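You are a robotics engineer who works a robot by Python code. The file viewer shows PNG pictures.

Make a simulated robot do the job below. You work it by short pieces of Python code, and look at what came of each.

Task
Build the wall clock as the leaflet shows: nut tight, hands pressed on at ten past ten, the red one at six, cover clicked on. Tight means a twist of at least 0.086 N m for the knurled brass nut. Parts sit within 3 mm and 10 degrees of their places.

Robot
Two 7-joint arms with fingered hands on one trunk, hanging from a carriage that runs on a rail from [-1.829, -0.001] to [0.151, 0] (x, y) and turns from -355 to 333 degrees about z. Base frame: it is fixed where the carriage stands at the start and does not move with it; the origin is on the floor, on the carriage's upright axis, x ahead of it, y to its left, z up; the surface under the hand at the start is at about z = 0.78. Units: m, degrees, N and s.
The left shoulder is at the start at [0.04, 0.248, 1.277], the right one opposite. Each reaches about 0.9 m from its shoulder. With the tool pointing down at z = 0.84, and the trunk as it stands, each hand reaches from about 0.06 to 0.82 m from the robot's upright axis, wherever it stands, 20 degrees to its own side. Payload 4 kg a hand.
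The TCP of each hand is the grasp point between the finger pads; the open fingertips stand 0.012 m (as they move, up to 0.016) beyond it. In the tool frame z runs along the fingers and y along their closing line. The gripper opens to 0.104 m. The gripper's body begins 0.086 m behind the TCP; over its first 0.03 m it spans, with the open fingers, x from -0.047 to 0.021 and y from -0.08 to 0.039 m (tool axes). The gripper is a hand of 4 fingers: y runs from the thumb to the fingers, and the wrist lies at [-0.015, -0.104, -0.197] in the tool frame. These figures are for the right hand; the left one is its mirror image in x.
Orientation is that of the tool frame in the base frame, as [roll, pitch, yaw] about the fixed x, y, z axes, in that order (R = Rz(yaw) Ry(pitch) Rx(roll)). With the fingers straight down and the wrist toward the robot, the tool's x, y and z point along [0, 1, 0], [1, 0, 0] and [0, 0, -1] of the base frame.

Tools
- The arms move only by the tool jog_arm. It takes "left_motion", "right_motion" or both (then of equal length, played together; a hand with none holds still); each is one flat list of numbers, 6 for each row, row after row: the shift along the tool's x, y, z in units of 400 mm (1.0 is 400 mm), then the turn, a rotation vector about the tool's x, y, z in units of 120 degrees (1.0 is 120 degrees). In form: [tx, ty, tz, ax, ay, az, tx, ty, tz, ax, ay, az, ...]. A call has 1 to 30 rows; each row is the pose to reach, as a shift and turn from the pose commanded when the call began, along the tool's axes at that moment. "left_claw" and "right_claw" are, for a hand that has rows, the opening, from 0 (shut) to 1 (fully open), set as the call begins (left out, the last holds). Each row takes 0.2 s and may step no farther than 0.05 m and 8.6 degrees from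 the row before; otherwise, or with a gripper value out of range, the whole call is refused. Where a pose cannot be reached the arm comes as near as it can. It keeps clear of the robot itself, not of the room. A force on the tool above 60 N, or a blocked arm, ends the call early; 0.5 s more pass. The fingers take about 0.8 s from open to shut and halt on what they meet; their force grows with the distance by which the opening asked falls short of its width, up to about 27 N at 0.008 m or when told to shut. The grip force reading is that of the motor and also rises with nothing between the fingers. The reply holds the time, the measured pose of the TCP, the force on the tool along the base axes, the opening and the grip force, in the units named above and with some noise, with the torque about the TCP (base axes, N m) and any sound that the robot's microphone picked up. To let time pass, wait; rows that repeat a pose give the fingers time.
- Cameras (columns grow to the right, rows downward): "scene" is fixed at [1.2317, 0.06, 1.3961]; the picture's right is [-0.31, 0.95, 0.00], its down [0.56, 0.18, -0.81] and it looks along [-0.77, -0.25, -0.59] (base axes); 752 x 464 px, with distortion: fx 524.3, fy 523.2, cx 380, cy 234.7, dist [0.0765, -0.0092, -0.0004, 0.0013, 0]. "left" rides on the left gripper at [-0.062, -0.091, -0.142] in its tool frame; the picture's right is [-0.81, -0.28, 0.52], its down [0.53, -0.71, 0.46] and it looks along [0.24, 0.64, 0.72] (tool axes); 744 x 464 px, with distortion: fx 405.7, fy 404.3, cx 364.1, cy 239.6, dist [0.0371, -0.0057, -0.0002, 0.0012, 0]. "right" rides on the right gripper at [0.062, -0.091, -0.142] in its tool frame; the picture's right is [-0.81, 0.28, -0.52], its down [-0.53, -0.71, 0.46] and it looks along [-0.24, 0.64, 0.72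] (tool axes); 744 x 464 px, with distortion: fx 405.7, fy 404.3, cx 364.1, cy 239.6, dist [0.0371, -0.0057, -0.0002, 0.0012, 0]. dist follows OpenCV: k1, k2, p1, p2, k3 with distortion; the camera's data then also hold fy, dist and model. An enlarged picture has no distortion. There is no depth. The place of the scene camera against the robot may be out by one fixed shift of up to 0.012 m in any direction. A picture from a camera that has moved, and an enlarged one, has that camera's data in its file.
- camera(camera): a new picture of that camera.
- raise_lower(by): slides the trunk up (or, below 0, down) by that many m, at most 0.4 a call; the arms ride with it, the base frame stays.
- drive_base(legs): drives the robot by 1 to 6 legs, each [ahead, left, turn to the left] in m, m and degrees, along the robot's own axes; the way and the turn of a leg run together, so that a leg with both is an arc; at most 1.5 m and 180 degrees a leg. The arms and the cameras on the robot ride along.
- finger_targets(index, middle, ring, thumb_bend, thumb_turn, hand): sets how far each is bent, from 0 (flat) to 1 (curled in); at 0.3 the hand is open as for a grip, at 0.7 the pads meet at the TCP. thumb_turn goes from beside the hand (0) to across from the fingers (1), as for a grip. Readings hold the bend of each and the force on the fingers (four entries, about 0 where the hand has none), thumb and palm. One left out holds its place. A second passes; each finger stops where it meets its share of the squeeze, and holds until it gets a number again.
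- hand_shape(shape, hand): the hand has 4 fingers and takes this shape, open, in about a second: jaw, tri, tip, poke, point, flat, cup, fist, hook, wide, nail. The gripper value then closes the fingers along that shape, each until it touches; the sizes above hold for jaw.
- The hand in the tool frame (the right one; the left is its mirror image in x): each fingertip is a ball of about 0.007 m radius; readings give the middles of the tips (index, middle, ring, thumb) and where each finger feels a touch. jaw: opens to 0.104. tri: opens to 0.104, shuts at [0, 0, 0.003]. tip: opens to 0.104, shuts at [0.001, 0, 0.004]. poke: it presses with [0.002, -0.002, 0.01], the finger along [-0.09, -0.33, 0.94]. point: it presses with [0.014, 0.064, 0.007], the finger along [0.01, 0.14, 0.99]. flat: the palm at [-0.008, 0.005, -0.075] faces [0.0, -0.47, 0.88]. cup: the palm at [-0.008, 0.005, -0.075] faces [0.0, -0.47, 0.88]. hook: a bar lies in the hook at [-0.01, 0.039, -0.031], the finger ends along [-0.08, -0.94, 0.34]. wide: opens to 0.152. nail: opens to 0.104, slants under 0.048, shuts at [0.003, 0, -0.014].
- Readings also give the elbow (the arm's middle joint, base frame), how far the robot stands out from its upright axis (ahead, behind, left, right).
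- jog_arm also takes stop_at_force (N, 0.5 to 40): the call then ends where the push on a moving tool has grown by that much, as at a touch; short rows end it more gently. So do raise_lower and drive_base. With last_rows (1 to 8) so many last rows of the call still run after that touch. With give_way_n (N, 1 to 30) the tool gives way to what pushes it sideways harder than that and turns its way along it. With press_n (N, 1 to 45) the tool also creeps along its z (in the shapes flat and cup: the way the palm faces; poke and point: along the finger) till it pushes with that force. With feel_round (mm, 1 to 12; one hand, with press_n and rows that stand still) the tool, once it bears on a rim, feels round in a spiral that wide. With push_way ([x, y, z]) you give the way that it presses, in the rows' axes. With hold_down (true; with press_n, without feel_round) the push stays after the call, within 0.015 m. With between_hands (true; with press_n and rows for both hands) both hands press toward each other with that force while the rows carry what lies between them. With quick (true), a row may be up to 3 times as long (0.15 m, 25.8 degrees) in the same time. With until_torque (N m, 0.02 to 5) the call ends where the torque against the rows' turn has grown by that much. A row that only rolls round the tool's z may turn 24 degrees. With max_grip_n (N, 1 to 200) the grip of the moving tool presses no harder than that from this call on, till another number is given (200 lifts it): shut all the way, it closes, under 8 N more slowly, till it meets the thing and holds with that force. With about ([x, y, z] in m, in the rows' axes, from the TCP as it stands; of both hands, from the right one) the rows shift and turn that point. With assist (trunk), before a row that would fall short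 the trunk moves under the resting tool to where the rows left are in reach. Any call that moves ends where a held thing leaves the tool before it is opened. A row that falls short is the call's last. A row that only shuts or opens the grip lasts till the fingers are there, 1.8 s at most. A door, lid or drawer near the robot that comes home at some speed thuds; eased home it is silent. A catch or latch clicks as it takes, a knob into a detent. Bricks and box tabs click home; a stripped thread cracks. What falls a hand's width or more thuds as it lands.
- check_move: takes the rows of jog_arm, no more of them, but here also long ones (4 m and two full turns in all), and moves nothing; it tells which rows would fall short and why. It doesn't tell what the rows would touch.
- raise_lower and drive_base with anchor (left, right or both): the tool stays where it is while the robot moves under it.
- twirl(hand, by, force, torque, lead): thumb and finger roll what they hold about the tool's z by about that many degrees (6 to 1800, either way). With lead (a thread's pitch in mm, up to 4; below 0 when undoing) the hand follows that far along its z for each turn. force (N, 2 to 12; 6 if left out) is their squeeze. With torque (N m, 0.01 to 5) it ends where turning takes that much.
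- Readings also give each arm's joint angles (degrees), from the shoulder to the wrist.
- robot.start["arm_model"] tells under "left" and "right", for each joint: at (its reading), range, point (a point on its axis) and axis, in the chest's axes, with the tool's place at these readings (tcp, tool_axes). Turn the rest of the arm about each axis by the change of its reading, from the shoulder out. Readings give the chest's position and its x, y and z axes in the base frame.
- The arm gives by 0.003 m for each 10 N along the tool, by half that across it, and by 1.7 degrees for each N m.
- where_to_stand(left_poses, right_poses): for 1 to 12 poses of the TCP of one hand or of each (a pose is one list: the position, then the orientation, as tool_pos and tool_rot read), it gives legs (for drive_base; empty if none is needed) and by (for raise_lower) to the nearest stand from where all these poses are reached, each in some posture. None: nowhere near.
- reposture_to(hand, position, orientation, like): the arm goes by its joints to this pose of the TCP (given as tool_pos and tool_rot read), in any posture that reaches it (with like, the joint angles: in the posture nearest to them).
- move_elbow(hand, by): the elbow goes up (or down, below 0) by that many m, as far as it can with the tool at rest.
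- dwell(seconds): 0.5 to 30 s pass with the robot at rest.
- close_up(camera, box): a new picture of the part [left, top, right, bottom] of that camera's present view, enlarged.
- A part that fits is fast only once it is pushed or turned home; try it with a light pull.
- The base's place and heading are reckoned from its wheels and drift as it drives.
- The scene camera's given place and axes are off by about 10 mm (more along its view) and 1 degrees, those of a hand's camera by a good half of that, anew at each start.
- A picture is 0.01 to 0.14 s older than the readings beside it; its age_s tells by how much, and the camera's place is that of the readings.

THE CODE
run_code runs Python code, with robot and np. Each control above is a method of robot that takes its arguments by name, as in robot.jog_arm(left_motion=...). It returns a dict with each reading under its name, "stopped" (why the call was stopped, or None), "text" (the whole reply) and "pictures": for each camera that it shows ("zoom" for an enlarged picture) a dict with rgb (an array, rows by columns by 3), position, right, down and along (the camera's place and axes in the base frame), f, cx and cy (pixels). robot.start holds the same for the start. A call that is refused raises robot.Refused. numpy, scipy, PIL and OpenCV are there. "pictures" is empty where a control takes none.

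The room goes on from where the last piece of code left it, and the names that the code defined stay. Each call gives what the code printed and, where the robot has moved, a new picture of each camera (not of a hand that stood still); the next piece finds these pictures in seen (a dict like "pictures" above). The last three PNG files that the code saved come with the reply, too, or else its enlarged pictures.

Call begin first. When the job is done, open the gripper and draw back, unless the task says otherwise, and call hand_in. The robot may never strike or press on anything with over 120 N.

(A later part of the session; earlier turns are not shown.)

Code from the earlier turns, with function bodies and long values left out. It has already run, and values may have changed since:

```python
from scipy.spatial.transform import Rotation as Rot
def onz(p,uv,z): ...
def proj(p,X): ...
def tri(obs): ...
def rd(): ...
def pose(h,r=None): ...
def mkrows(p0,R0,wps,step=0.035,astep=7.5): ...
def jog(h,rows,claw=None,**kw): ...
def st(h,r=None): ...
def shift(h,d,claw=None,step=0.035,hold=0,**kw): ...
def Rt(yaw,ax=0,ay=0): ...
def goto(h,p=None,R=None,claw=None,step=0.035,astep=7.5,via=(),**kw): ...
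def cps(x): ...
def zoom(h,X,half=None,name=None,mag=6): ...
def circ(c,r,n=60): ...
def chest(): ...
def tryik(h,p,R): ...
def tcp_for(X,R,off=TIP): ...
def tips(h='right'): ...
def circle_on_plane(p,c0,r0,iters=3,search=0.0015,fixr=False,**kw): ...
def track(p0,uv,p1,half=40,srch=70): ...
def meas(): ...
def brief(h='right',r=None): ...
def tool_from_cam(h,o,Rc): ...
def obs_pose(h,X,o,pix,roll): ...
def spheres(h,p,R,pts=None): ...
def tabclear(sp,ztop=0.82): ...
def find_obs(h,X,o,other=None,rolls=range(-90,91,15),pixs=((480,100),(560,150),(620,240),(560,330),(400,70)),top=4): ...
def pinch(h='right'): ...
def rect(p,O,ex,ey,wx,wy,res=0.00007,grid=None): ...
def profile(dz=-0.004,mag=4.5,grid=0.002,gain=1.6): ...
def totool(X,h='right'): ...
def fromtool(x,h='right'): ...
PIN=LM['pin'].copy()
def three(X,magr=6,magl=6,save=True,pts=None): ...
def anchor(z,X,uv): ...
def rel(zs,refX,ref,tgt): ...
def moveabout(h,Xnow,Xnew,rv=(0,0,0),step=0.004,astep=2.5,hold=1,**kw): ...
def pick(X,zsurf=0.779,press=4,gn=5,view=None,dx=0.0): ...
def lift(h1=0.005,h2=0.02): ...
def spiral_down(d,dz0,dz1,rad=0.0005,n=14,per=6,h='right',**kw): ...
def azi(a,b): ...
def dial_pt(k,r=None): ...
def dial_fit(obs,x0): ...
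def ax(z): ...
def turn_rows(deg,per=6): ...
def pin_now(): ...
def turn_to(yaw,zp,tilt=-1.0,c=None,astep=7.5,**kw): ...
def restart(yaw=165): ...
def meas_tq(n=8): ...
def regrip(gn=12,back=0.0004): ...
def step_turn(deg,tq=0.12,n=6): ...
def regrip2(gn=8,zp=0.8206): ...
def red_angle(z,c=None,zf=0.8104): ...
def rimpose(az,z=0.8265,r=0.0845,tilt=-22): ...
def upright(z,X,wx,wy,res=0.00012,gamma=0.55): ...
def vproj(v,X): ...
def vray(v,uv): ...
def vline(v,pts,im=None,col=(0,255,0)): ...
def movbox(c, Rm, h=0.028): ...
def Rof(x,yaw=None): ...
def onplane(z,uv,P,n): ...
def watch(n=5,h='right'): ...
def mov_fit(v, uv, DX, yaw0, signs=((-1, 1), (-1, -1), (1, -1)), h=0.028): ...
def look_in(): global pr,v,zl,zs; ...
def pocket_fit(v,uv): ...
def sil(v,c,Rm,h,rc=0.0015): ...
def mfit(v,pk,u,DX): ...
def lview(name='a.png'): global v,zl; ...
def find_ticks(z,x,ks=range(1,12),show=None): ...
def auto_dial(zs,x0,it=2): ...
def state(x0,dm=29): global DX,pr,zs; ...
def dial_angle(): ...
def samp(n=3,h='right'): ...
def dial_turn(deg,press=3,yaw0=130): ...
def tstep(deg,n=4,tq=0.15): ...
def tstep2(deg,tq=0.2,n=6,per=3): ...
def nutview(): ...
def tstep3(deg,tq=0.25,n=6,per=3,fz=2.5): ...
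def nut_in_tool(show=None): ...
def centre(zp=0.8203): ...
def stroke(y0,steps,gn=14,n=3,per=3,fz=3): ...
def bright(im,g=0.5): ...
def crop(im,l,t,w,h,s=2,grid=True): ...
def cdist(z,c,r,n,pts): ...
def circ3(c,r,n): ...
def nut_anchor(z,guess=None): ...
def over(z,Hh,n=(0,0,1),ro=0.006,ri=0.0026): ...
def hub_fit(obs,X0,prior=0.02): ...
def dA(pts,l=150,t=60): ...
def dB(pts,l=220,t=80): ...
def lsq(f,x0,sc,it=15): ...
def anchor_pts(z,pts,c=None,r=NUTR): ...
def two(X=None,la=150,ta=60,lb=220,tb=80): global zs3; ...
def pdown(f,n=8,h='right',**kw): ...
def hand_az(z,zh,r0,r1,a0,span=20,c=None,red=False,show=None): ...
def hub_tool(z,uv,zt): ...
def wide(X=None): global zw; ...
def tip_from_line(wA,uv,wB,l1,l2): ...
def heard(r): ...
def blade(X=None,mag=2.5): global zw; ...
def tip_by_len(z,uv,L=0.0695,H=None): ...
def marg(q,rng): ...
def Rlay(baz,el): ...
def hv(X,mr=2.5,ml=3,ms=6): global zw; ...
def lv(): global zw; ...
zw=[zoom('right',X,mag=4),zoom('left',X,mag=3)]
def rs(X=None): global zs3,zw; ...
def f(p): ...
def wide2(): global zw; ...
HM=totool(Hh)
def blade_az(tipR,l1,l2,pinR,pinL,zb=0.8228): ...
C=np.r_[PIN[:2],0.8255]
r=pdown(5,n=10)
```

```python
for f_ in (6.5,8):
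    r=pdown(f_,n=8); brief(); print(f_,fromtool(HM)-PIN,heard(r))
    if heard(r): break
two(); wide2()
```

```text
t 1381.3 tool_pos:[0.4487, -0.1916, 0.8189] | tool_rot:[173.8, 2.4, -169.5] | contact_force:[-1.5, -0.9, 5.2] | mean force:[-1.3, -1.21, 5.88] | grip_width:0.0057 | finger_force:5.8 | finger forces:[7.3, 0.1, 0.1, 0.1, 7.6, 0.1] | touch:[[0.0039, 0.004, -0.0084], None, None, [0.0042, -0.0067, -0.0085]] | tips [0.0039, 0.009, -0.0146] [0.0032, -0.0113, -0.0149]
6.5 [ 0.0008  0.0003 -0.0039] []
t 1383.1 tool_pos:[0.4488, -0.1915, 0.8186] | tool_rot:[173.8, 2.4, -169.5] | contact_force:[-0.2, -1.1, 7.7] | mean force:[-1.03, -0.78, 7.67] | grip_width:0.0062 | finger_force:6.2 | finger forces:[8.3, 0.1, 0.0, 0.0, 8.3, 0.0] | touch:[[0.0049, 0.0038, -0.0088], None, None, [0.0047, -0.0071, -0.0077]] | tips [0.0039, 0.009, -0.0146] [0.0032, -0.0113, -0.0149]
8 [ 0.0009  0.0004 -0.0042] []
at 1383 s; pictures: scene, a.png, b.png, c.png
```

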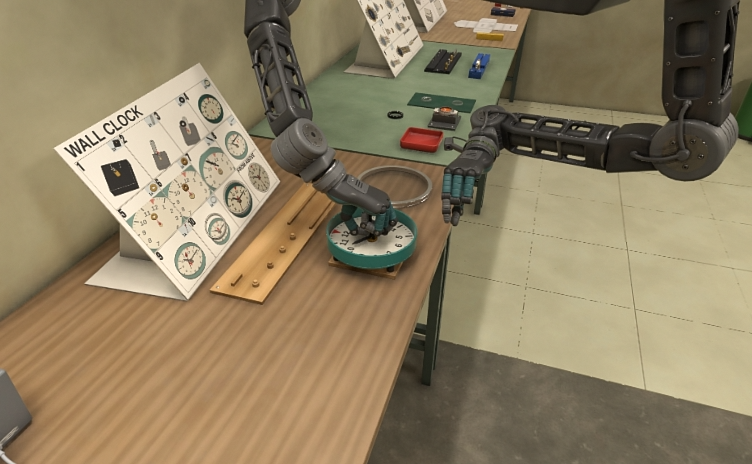

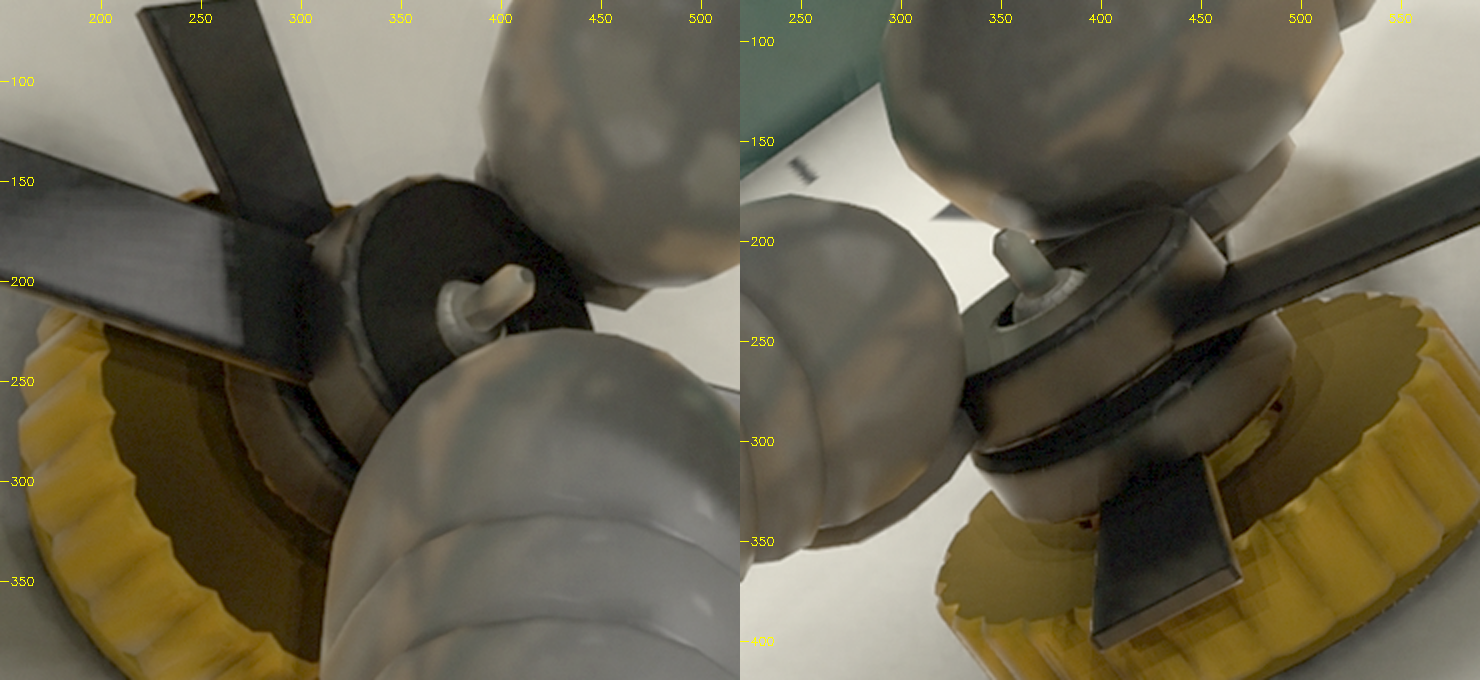

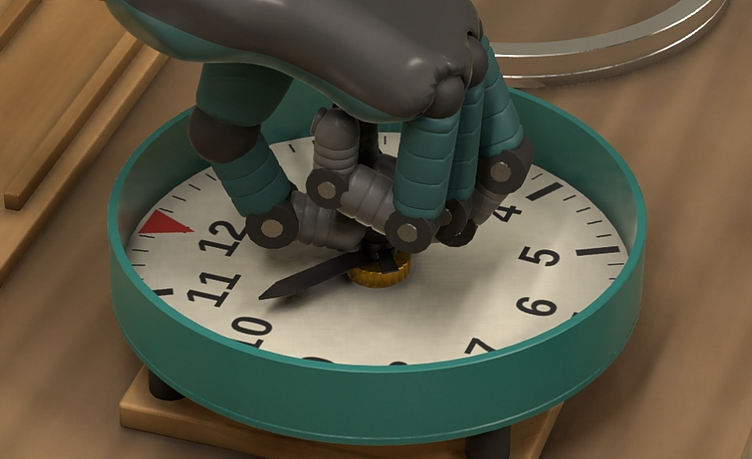

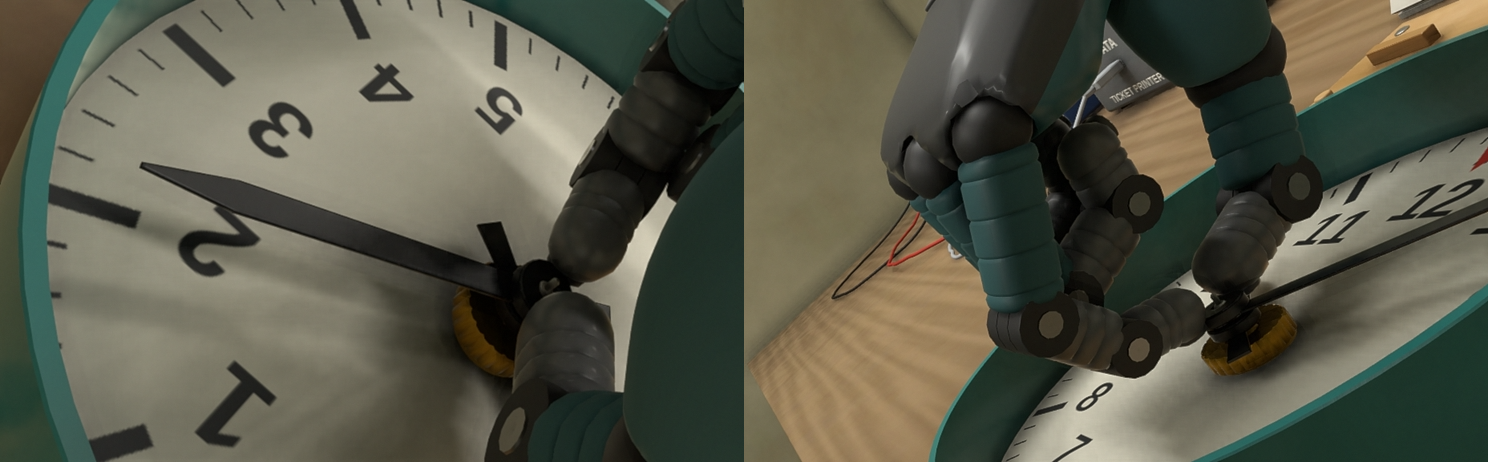

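```python
blade_az((141,165),(1254-744,302),(1480-744,205),(552,282),(1214-744,293))
def rock(rv,f,n=8,d=(0,0,0),C=None,hold=3):
    p,R=pose('right'); C=fromtool(HM) if C is None else C
    rows=[]
    for i in range(1,n+1):
        s=i/n; Q=Rot.from_rotvec(np.radians(rv)*s).as_matrix()
        rows+=mkrows(p,R,[(C+Q@(p-C)+np.array(d)*s,Q@R)],1,90)
    rows+=[rows[-1]]*hold
    return jog('right',rows,press_n=f,push_way=[float(t) for t in R.T@np.array([0,0,-1.])])
r=rock(4*np.array([0.57,-0.82,0]),6,d=(-0.0005,-0.0003,0)); brief(); print(heard(r))
two(); wide2()
```

```text
tip [ 0.3819 -0.2295  0.8275] len 0.06963493799396592 az -150.20557239044604 el 3.841276298668265
flat: len 0.06874964968327964 az -152.91908957109726
t 1385.6 tool_pos:[0.4489, -0.1916, 0.8192] | tool_rot:[171.9, 5.7, -169.6] | contact_force:[0.1, -0.9, 7.2] | mean force:[0.4, -1.17, 5.98] | grip_width:0.0056 | finger_force:6.3 | finger forces:[7.3, 0.0, 0.0, 0.1, 7.6, 0.0] | touch:[[0.0046, 0.0032, -0.0084], None, None, [0.0044, -0.0062, -0.0088]] | tips [0.0039, 0.009, -0.0146] [0.0031, -0.011, -0.0161]
   >> heard: snap
['heard: snap']
at 1386 s; pictures: scene, right, a.png, b.png, c.png
```

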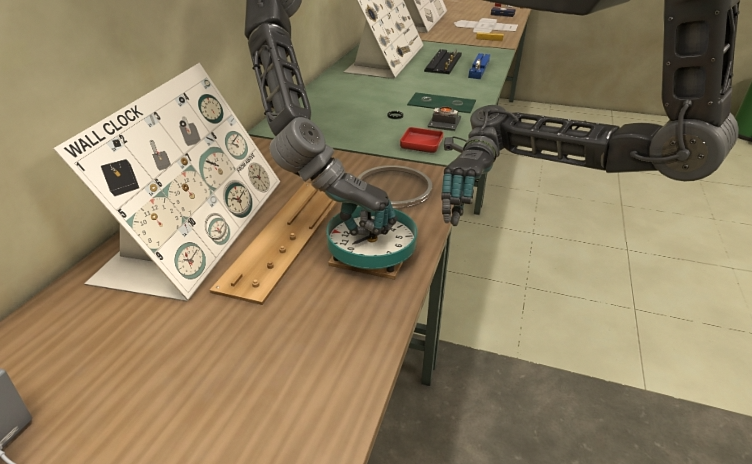

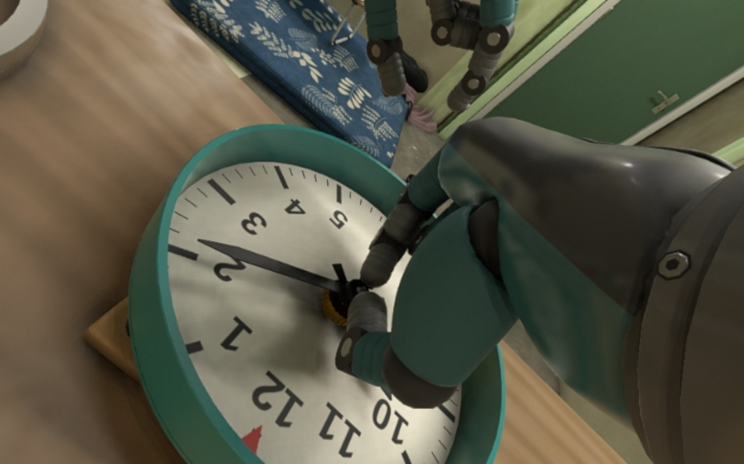

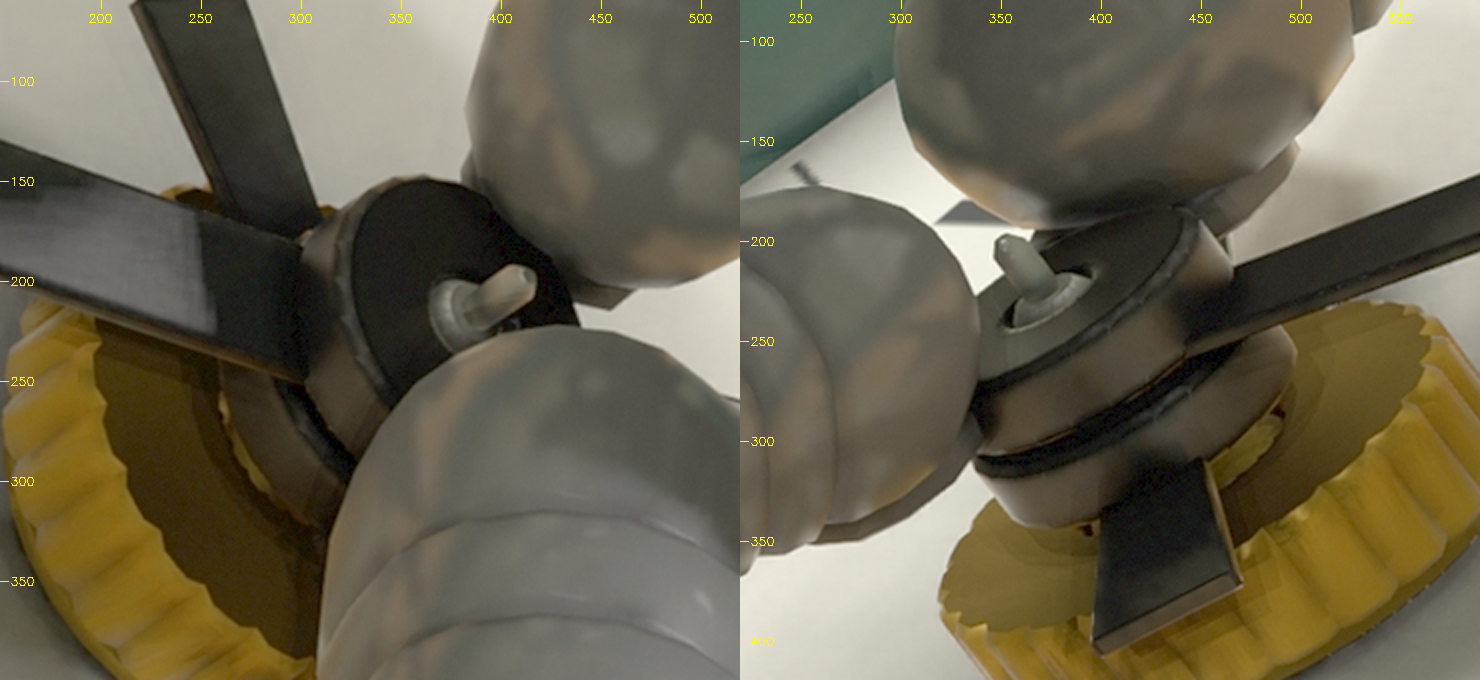

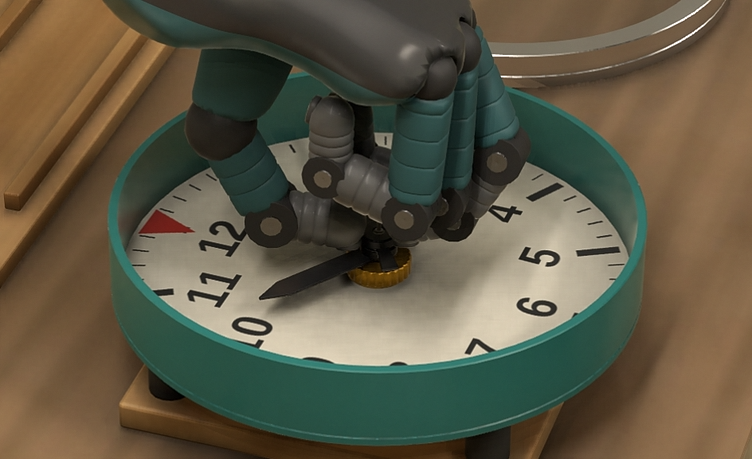

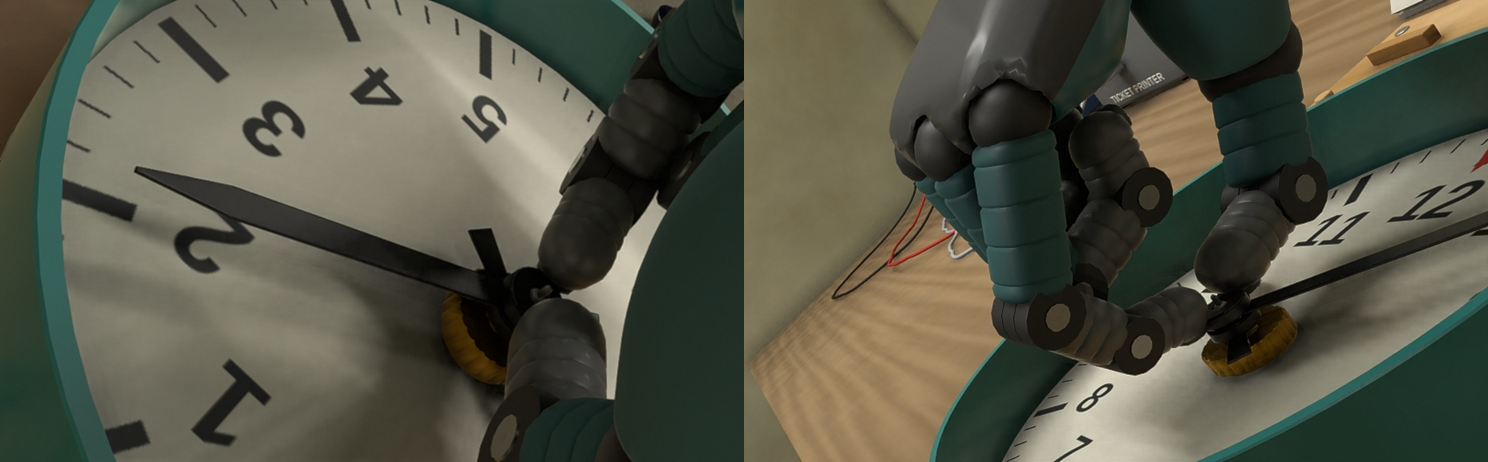

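```python
r=pdown(1,n=8); brief()
r=shift('right',(0,0,0.0012),claw=0.017/0.104,step=0.0004,hold=2); brief()
r=shift('right',(0,0,0.035),step=0.005,hold=1); brief()
two(); wide2(); print(dial_angle())
z=zoom('right',PIN-[0,0,0.01],mag=1.6,name='b.png')
```

```text
t 1387.4 tool_pos:[0.4484, -0.1914, 0.8204] | tool_rot:[171.9, 5.6, -169.5] | contact_force:[0.3, -0.1, 0.9] | mean force:[0.34, 0.26, 2.08] | grip_width:0.0056 | finger_force:6.4 | finger forces:[5.0, 0.1, 0.0, 0.0, 4.9, 0.0] | touch:[[0.005, 0.0041, -0.0078], None, None, [0.0052, -0.0068, -0.0084]] | tips [0.0039, 0.009, -0.0146] [0.0031, -0.011, -0.0161]
t 1389.2 tool_pos:[0.4476, -0.1908, 0.8216] | tool_rot:[171.9, 5.7, -169.5] | contact_force:[0.6, 0.3, -0.4] | mean force:[0.22, 0.04, -0.26] | grip_width:0.0172 | finger_force:0.1 | finger forces:[0.1, 0.0, 0.0, 0.0, 0.1, 0.1] | tips [0.0027, 0.0162, -0.0138] [0.002, -0.018, -0.0145]
t 1391.2 tool_pos:[0.4469, -0.1912, 0.855] | tool_rot:[171.9, 5.6, -169.5] | contact_force:[-0.6, 0.4, -0.4] | grip_width:0.0172 | finger_force:0.1 | finger forces:[0.0, 0.1, 0.0, 0.0, 0.0, 0.1] | tips [0.0027, 0.0162, -0.0138] [0.002, -0.018, -0.0145]
(np.float64(-92.6), np.float64(-93.5), 378)
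at 1391 s; pictures: scene, right, a.png, c.png, b.png
```

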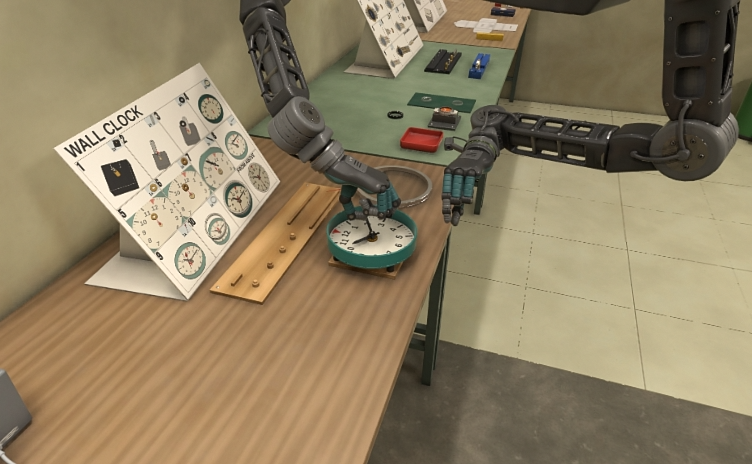

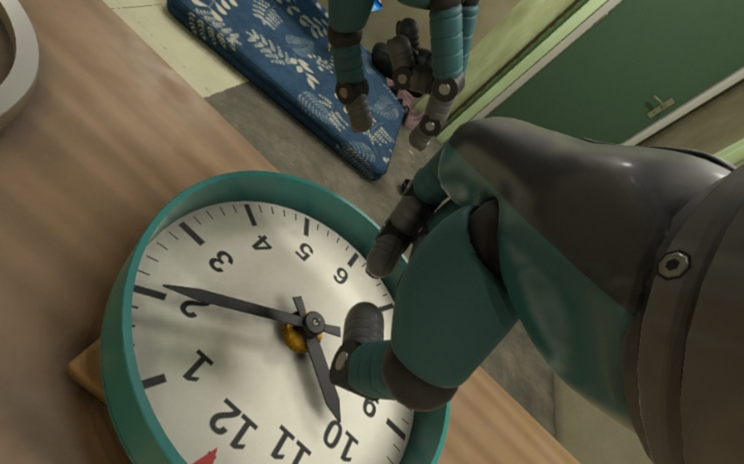

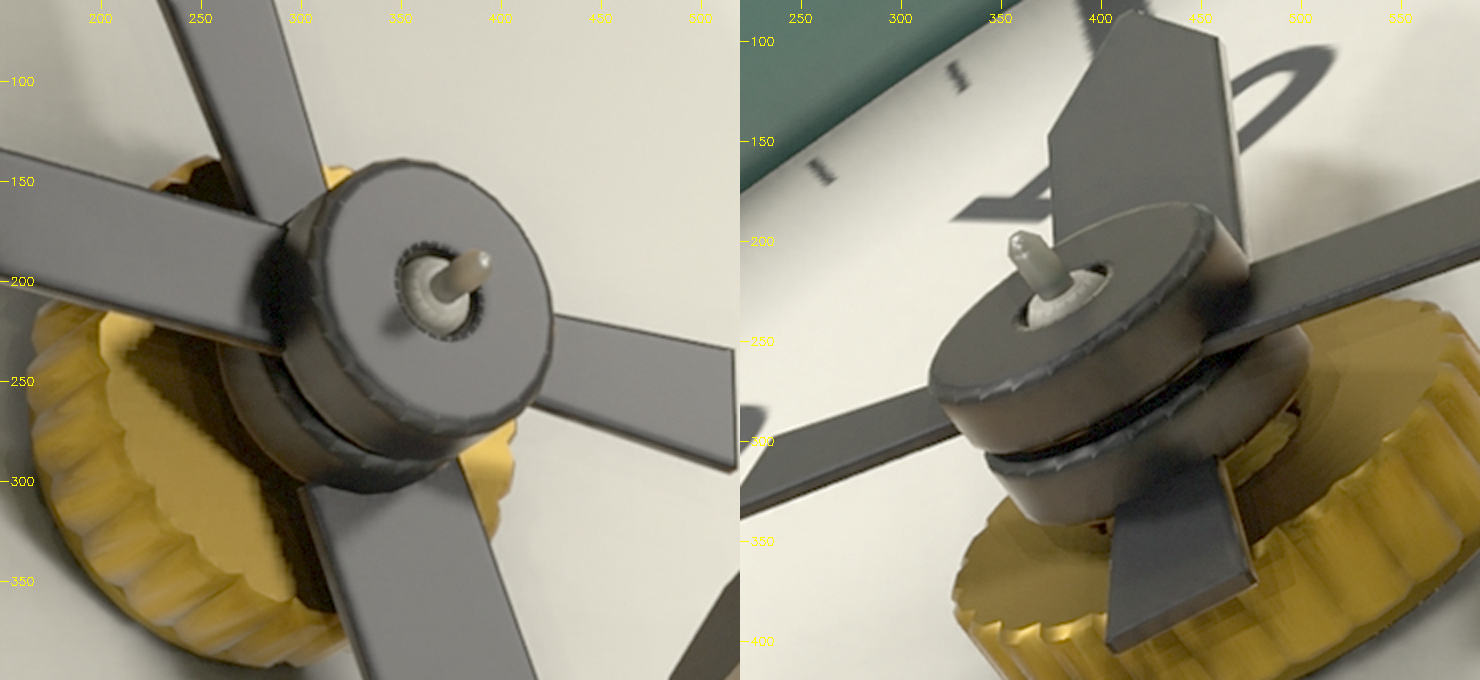

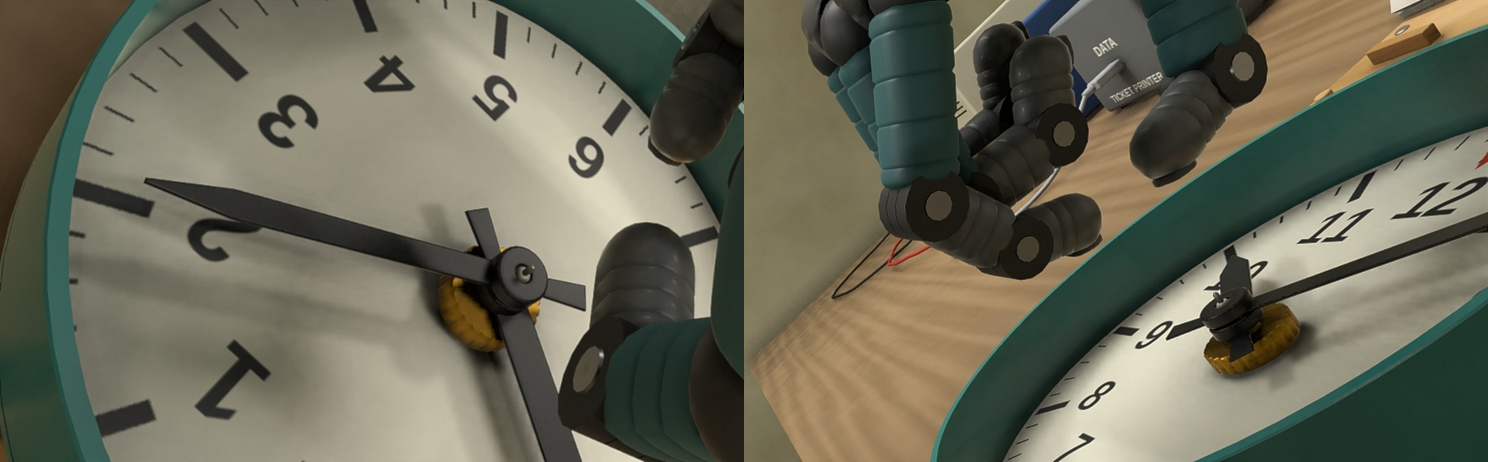

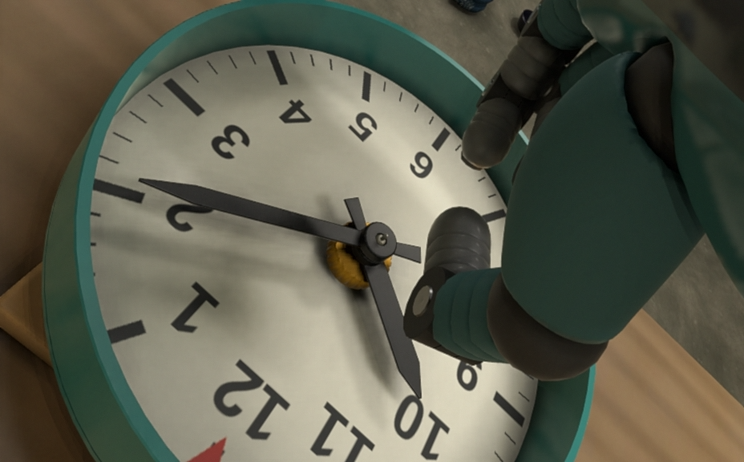

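```python
blade_az((146,180),(1254-744,302),(1480-744,222),(532,269),(1216-744,292))
za=anchor(z,PIN,(387,237))
for nm,uv,zz in (('min',(140,180),0.823),('hour',(419,398),0.8185),('2 mark',(143,197),0.8104),('12',(226,438),0.8104),('6',(435,148),0.8104)):
    v=onz(za,uv,zz)-PIN; print(nm,np.linalg.norm(v[:2]),np.degrees(np.arctan2(v[1],v[0])))
OBS2=pose('left'); OBS2=(OBS2[0].copy(),OBS2[1].copy())
shift('left',(0.0,0.13,0.03),step=0.03)
shift('right',(0,0,0.03),step=0.02)
Hs=np.array([0.230,-0.299,0.798])
for yw in (-50,130,40,220): tryik('right',tcp_for(Hs+[0,0,0.008],Rt(yw,-1.5,0)),Rt(yw,-1.5,0))
Rp=Rt(130,-1.5,0)
goto('right',tcp_for(Hs+[0.02,-0.015,0.075],Rp),Rp,step=0.03); st('right')
z1=zoom('right',Hs+[0.015,-0.018,0],mag=2.5,name='a.png'); z1b=zoom('right',Hs,mag=6,name='c.png'); z2=zoom('scene',Hs+[0.015,-0.018,0],name='b.png')
```

```text
tip [ 0.3808 -0.2299  0.8229] len 0.07060275819184204 az -150.38861637294826 el 0.08408092896669062
flat: len 0.07058346061650474 az -150.43607969324933
min 0.07064472180385648 -150.37742304524787
hour 0.0458289428247871 -36.233210830223754
2 mark 0.06645726033944734 -152.43200074221076
12 0.06414684313148822 -92.13200331733901
6 0.065971964539153 87.68831357985783
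right [  64.   29. -130.  110.   64.  -89. -151.] 0.0 0.0 elbow [ 0.2171 -0.4806  1.2023] wrist [ 0.3022 -0.2151  0.986 ]
right [ 10.  73. -74. 118.  50. -13. -22.] 0.0 0.0 elbow [-0.065  -0.5118  1.2274] wrist [ 0.1578 -0.3829  0.986 ]
right [  25.   57. -105.  124.  158.   84.  -57.] 0.0 0.0 elbow [ 0.0001 -0.4961  1.1613] wrist [ 0.1461 -0.2268  0.986 ]
right [  60.   51. -117.  104.   98.  -58. -115.] 0.0 0.0 elbow [ 0.1086 -0.5326  1.2232] wrist [ 0.3139 -0.3712  0.986 ]
right t 1395.7 pos [0.2534, -0.3132, 0.8586] rot [178.3, -0.2, 130.0] F [0.2, -1.1, 0.1] w 0.0172 gf 0.0 ff [0.1, 0.1, 0.0, 0.0, 0.0, 0.0] q [55.2, 79.8, -114.7, 127.4, 47.2, -13.4, -8.2]
at 1396 s; pictures: scene, right, left, a.png, c.png, b.png
```

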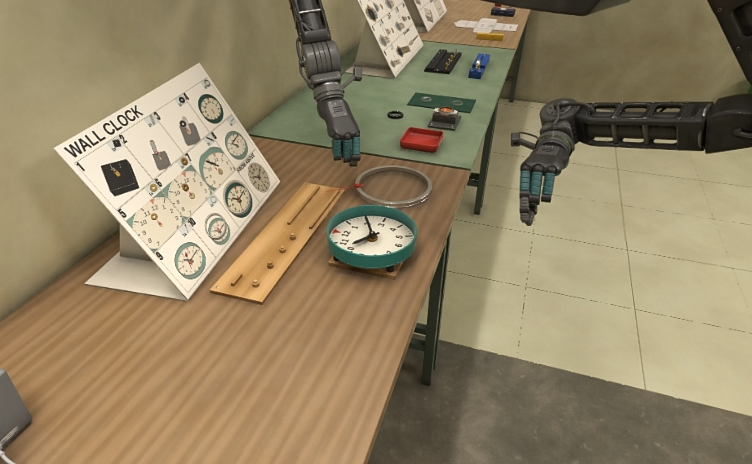

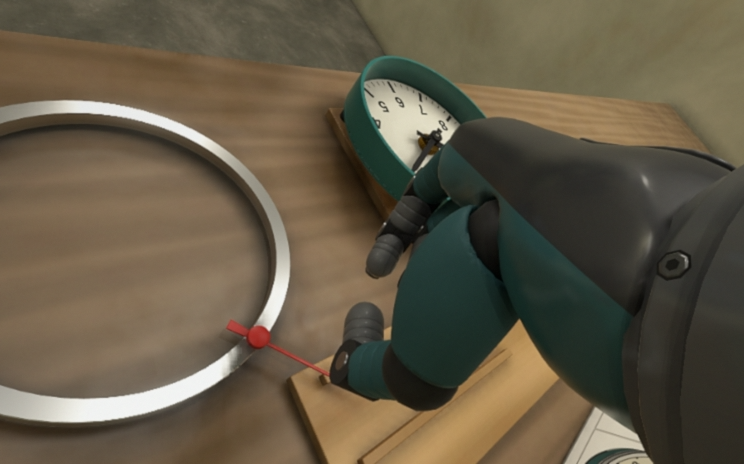

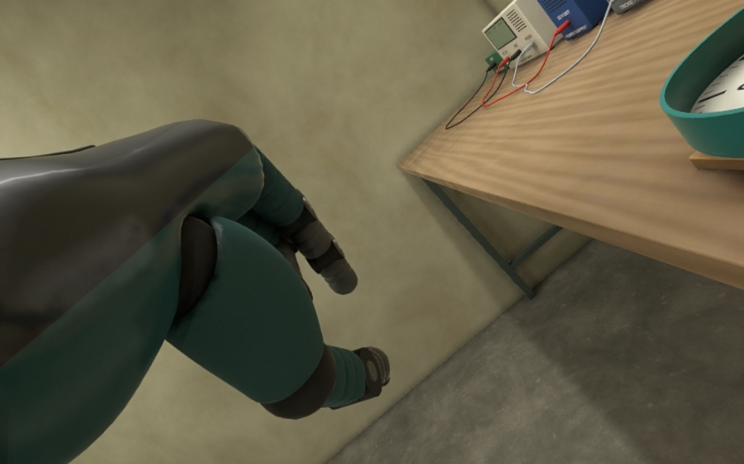

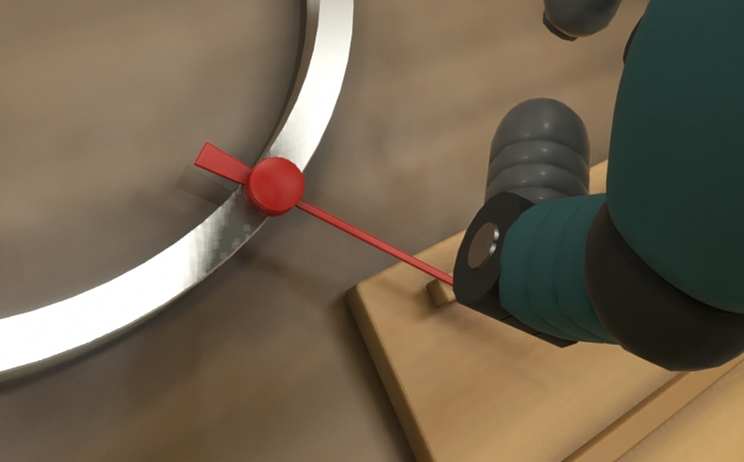

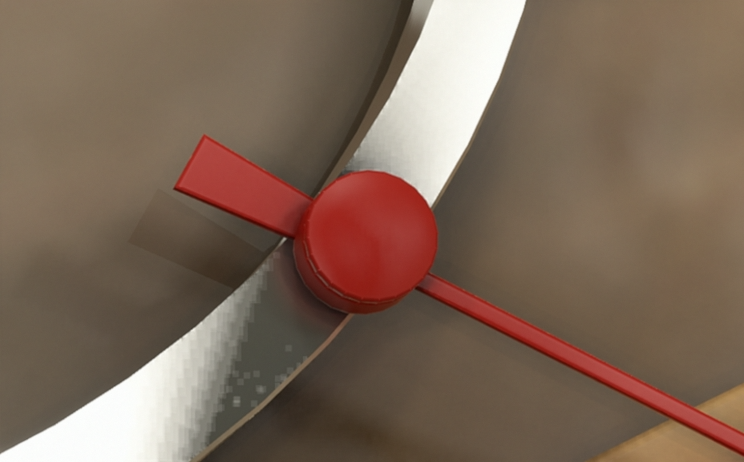

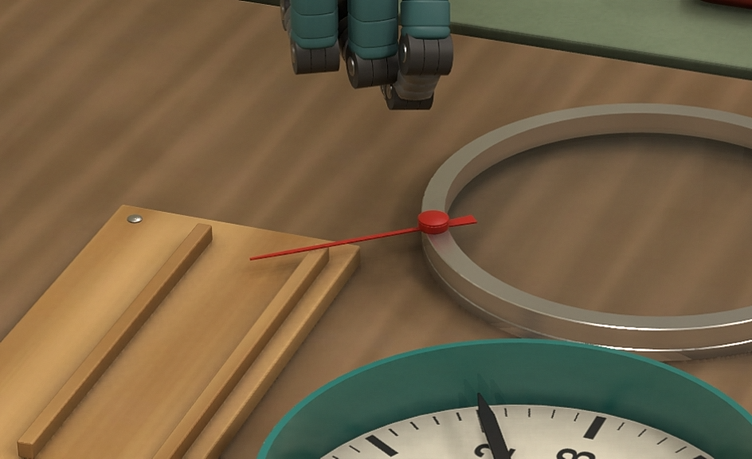

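```python
Hs,res=tri([(z1b,(371,234)),(z2,(433,217))]); print(Hs,res)
Tl,res=tri([(z1b,(189,162)),(z2,(474,218))]); print('tail',Tl,res)
Tp=tip_from_line(z2,(250,259),z1b,(430,287),(740,438)); print('tip',Tp,np.linalg.norm(Tp-Hs)); v=Tp-Tl; print('az',np.degrees(np.arctan2(v[1],v[0])),'el',np.degrees(np.arcsin(v[2]/np.linalg.norm(v))))
print('diam',np.linalg.norm(onz(z1b,(305,235),Hs[2])-onz(z1b,(437,235),Hs[2])))
p0,R0=pose('right'); P0=pinch(); P1=Hs+[0,0,0.06]
w=[]
for s in np.linspace(0,1,25)[1:]:
    Ri=Rt(130+(-48-130)*s,-1.5,0); w.append((tcp_for(P0+(P1-P0)*s,Ri),Ri))
rows=mkrows(p0,R0,w,0.03,8); print(len(rows))
t=robot.check_move(right_motion=[float(x) for x in np.ravel(rows)])['text']; print(t)
if t.startswith('every'):
    r=jog('right',rows); brief(); st('right')
```

```text
[ 0.2301 -0.2993  0.7977] [7.29411465428034e-05, 7.29411465426936e-05]
tail [ 0.2191 -0.2866  0.7936] [1.4091446505290674e-05, 1.4091446505358194e-05]
tip [ 0.279  -0.3547  0.7963] 0.07389777160670231
az -48.66202812730272 el 1.756425420047514
diam 0.012076056367575048
24
every row is in reach
right fingertips at the last pose, as now bent (base frame): [[0.218, -0.312, 0.856], [0.225, -0.289, 0.889], [0.217, -0.275, 0.897], [0.242, -0.289, 0.857]]
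t 1400.9 tool_pos:[0.228, -0.3002, 0.8426] | tool_rot:[178.7, -0.2, -48.1] | contact_force:[-0.7, 1.0, -1.0] | grip_width:0.0172 | finger_force:0.0 | finger forces:[0.0, 0.0, 0.0, 0.1, 0.1, 0.1] | tips [0.0029, 0.0149, -0.0134] [0.002, -0.018, -0.0145]
right t 1400.9 pos [0.228, -0.3002, 0.8426] rot [178.7, -0.2, -48.1] F [-0.7, 1.0, -1.0] w 0.0172 gf 0.0 ff [0.0, 0.0, 0.0, 0.1, 0.1, 0.1] q [-28.7, 0.6, -23.2, 119.9, -42.9, -115.3, 120.6]
at 1401 s; pictures: scene, right
```

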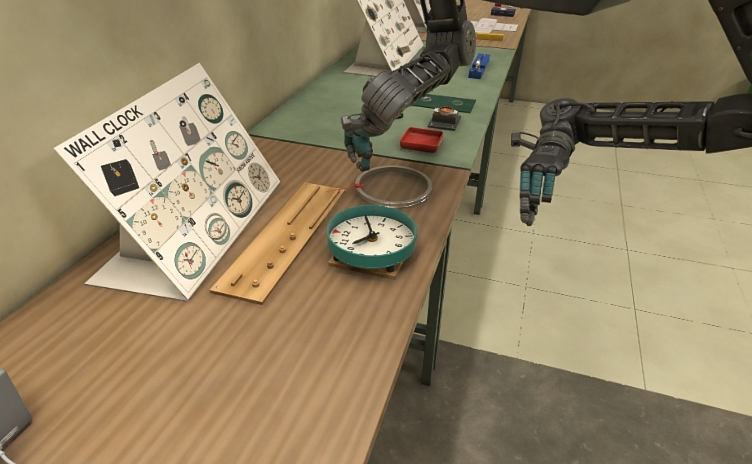

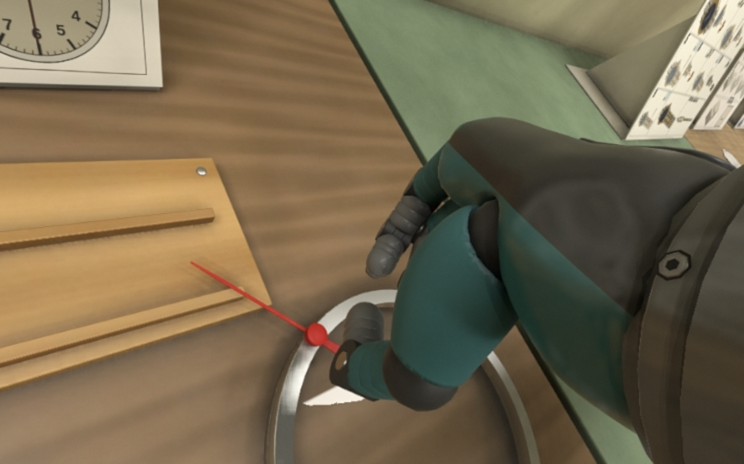

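```python
Rp=Rt(-40,-1.5,1.0); offs=np.array([0.004,-0.0015,-0.0095])
goto('right',tcp_for(Hs+[0,0,0.016],Rp,offs),Rp,step=0.01,astep=3); st('right')
z1=zoom('right',Hs,mag=6,name='a.png'); z2=zoom('scene',Hs,name='b.png'); print(proj(z1,Hs))
```

```text
right t 1402.1 pos [0.2252, -0.2973, 0.8035] rot [178.2, -1.0, -39.9] F [-0.4, 0.0, 0.3] w 0.0172 gf 0.0 ff [0.0, 0.0, 0.0, 0.1, 0.1, 0.0] q [-30.1, 3.8, -25.2, 114.7, -42.5, -106.7, 121.4]
[373.8449 230.3151]
at 1402 s; pictures: scene, right, a.png, b.png
```

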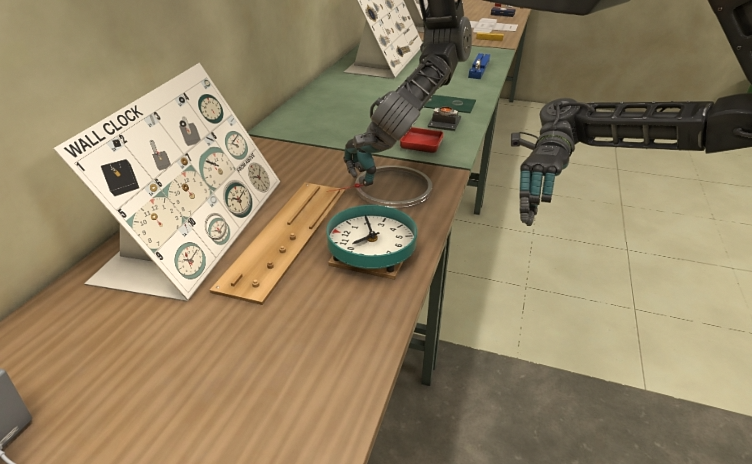

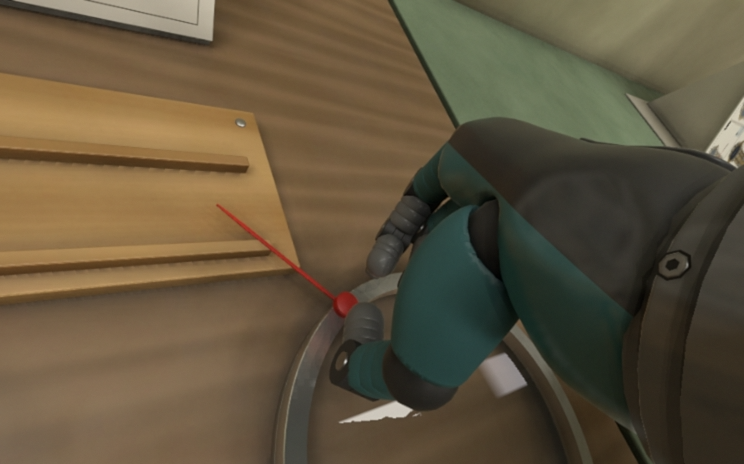

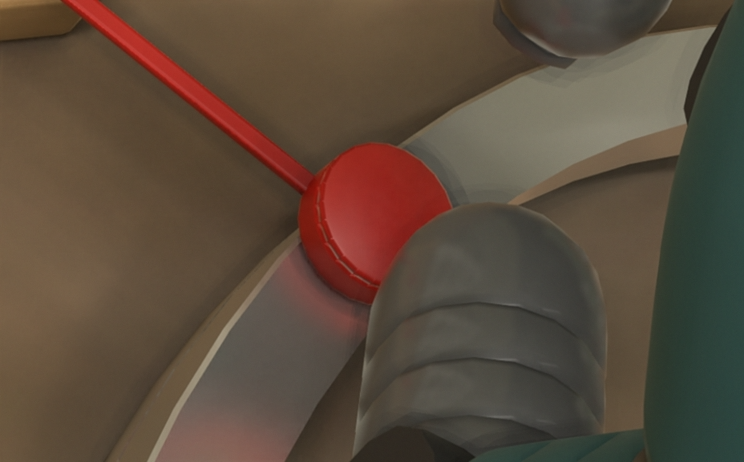

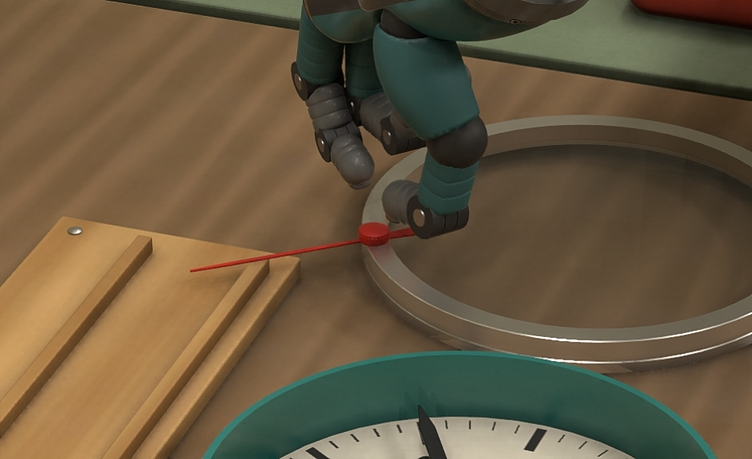

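```python
Hs2=onz(z1,(387,214),0.7977); print(Hs2-Hs)
p,R=pose('right')
r=shift('right',tcp_for(Hs2+[0,0,0.004],R,offs)-p,step=0.003,hold=2); brief()
r=pdown(1.5,n=9); brief(); print(totool(Hs2))
z1=zoom('right',Hs2,mag=6,name='a.png'); z2=zoom('scene',Hs,name='b.png'); print(proj(z1,Hs2))
```

```text
[-0.0017 -0.0011  0.    ]
t 1403.3 tool_pos:[0.2256, -0.2982, 0.7921] | tool_rot:[178.2, -1.0, -39.9] | contact_force:[-0.7, -0.5, -0.2] | mean force:[0.03, 0.06, 0.16] | grip_width:0.0172 | finger_force:0.1 | finger forces:[0.0, 0.0, 0.0, 0.1, 0.1, 0.1] | tips [0.0029, 0.0149, -0.0134] [0.002, -0.018, -0.0145]
t 1405.3 tool_pos:[0.2256, -0.2985, 0.7885] | tool_rot:[178.3, -1.0, -39.8] | contact_force:[-0.9, -0.3, -0.2] | mean force:[0.11, -0.04, -0.07] | grip_width:0.0172 | finger_force:0.1 | finger forces:[0.0, 0.0, 0.0, 0.0, 0.0, 0.0] | tips [0.0029, 0.0149, -0.0134] [0.002, -0.018, -0.0145]
[ 0.0035 -0.0001 -0.0091]
[374.928  234.9604]
at 1405 s; pictures: scene, right, a.png, b.png
```

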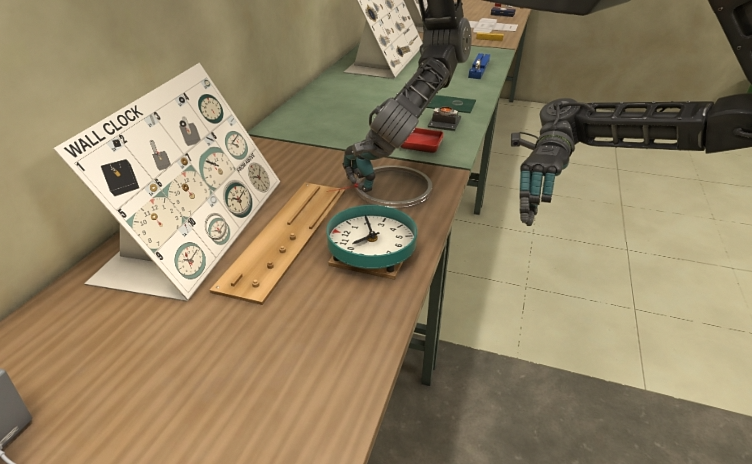

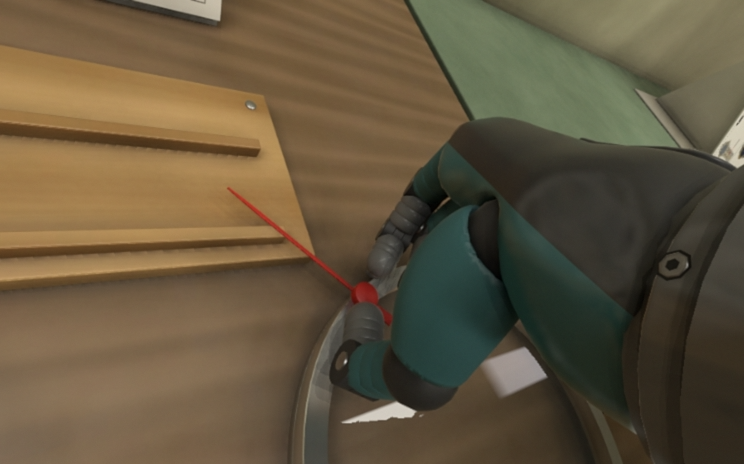

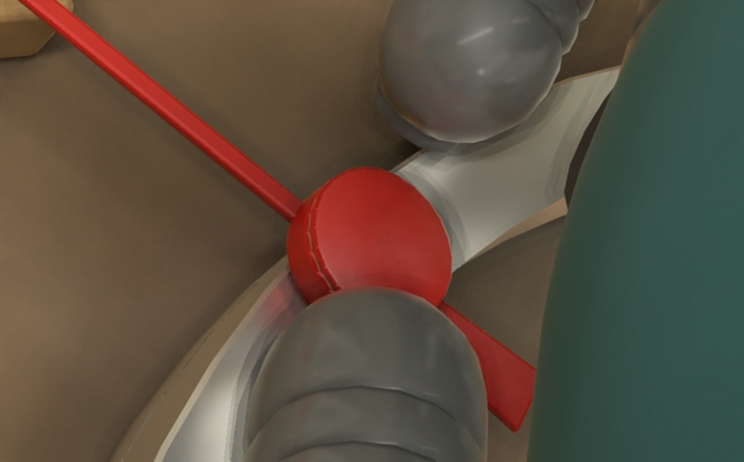

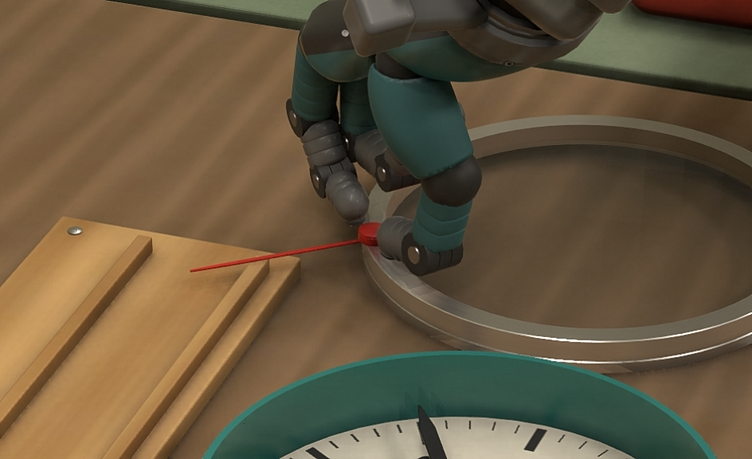

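```python
r=pdown(2,n=6); brief(); print(totool(Hs2))
z1=zoom('right',Hs2,mag=6,name='c.png'); print(proj(z1,Hs2))
if rd()['right_finger forces'][0]+rd()['right_finger forces'][4]>0.6:
    r=pdown(1.5,n=6,claw=0,max_grip_n=6); brief()
z1=zoom('right',Hs2,mag=6,name='a.png'); z2=zoom('scene',Hs,name='b.png')
```

```text
t 1406.7 tool_pos:[0.226, -0.298, 0.7864] | tool_rot:[178.3, -1.2, -39.9] | contact_force:[-0.5, 0.1, 3.0] | mean force:[0.23, 0.65, 1.96] | grip_width:0.0167 | finger_force:0.0 | finger forces:[0.1, 0.0, 0.0, 0.1, 3.3, 0.0] | touch:[None, None, None, [0.0017, -0.016, -0.0073]] | tips [0.0029, 0.0149, -0.0134] [0.0026, -0.0158, -0.0148]
[ 0.0036  0.0006 -0.0112]
[373.3812 234.4631]
t 1408.7 tool_pos:[0.224, -0.2987, 0.7874] | tool_rot:[178.2, -1.2, -39.9] | contact_force:[-0.2, 0.9, 1.7] | mean force:[-0.58, 0.32, 1.7] | grip_width:0.0074 | finger_force:4.6 | finger forces:[3.5, 0.0, 0.0, 0.0, 3.9, 0.0] | touch:[[0.0042, 0.0036, -0.01], None, None, [0.0034, -0.007, -0.0114]] | tips [0.0036, 0.0099, -0.0144] [0.0023, -0.0128, -0.0167]
at 1409 s; pictures: scene, right, c.png, a.png, b.png
```

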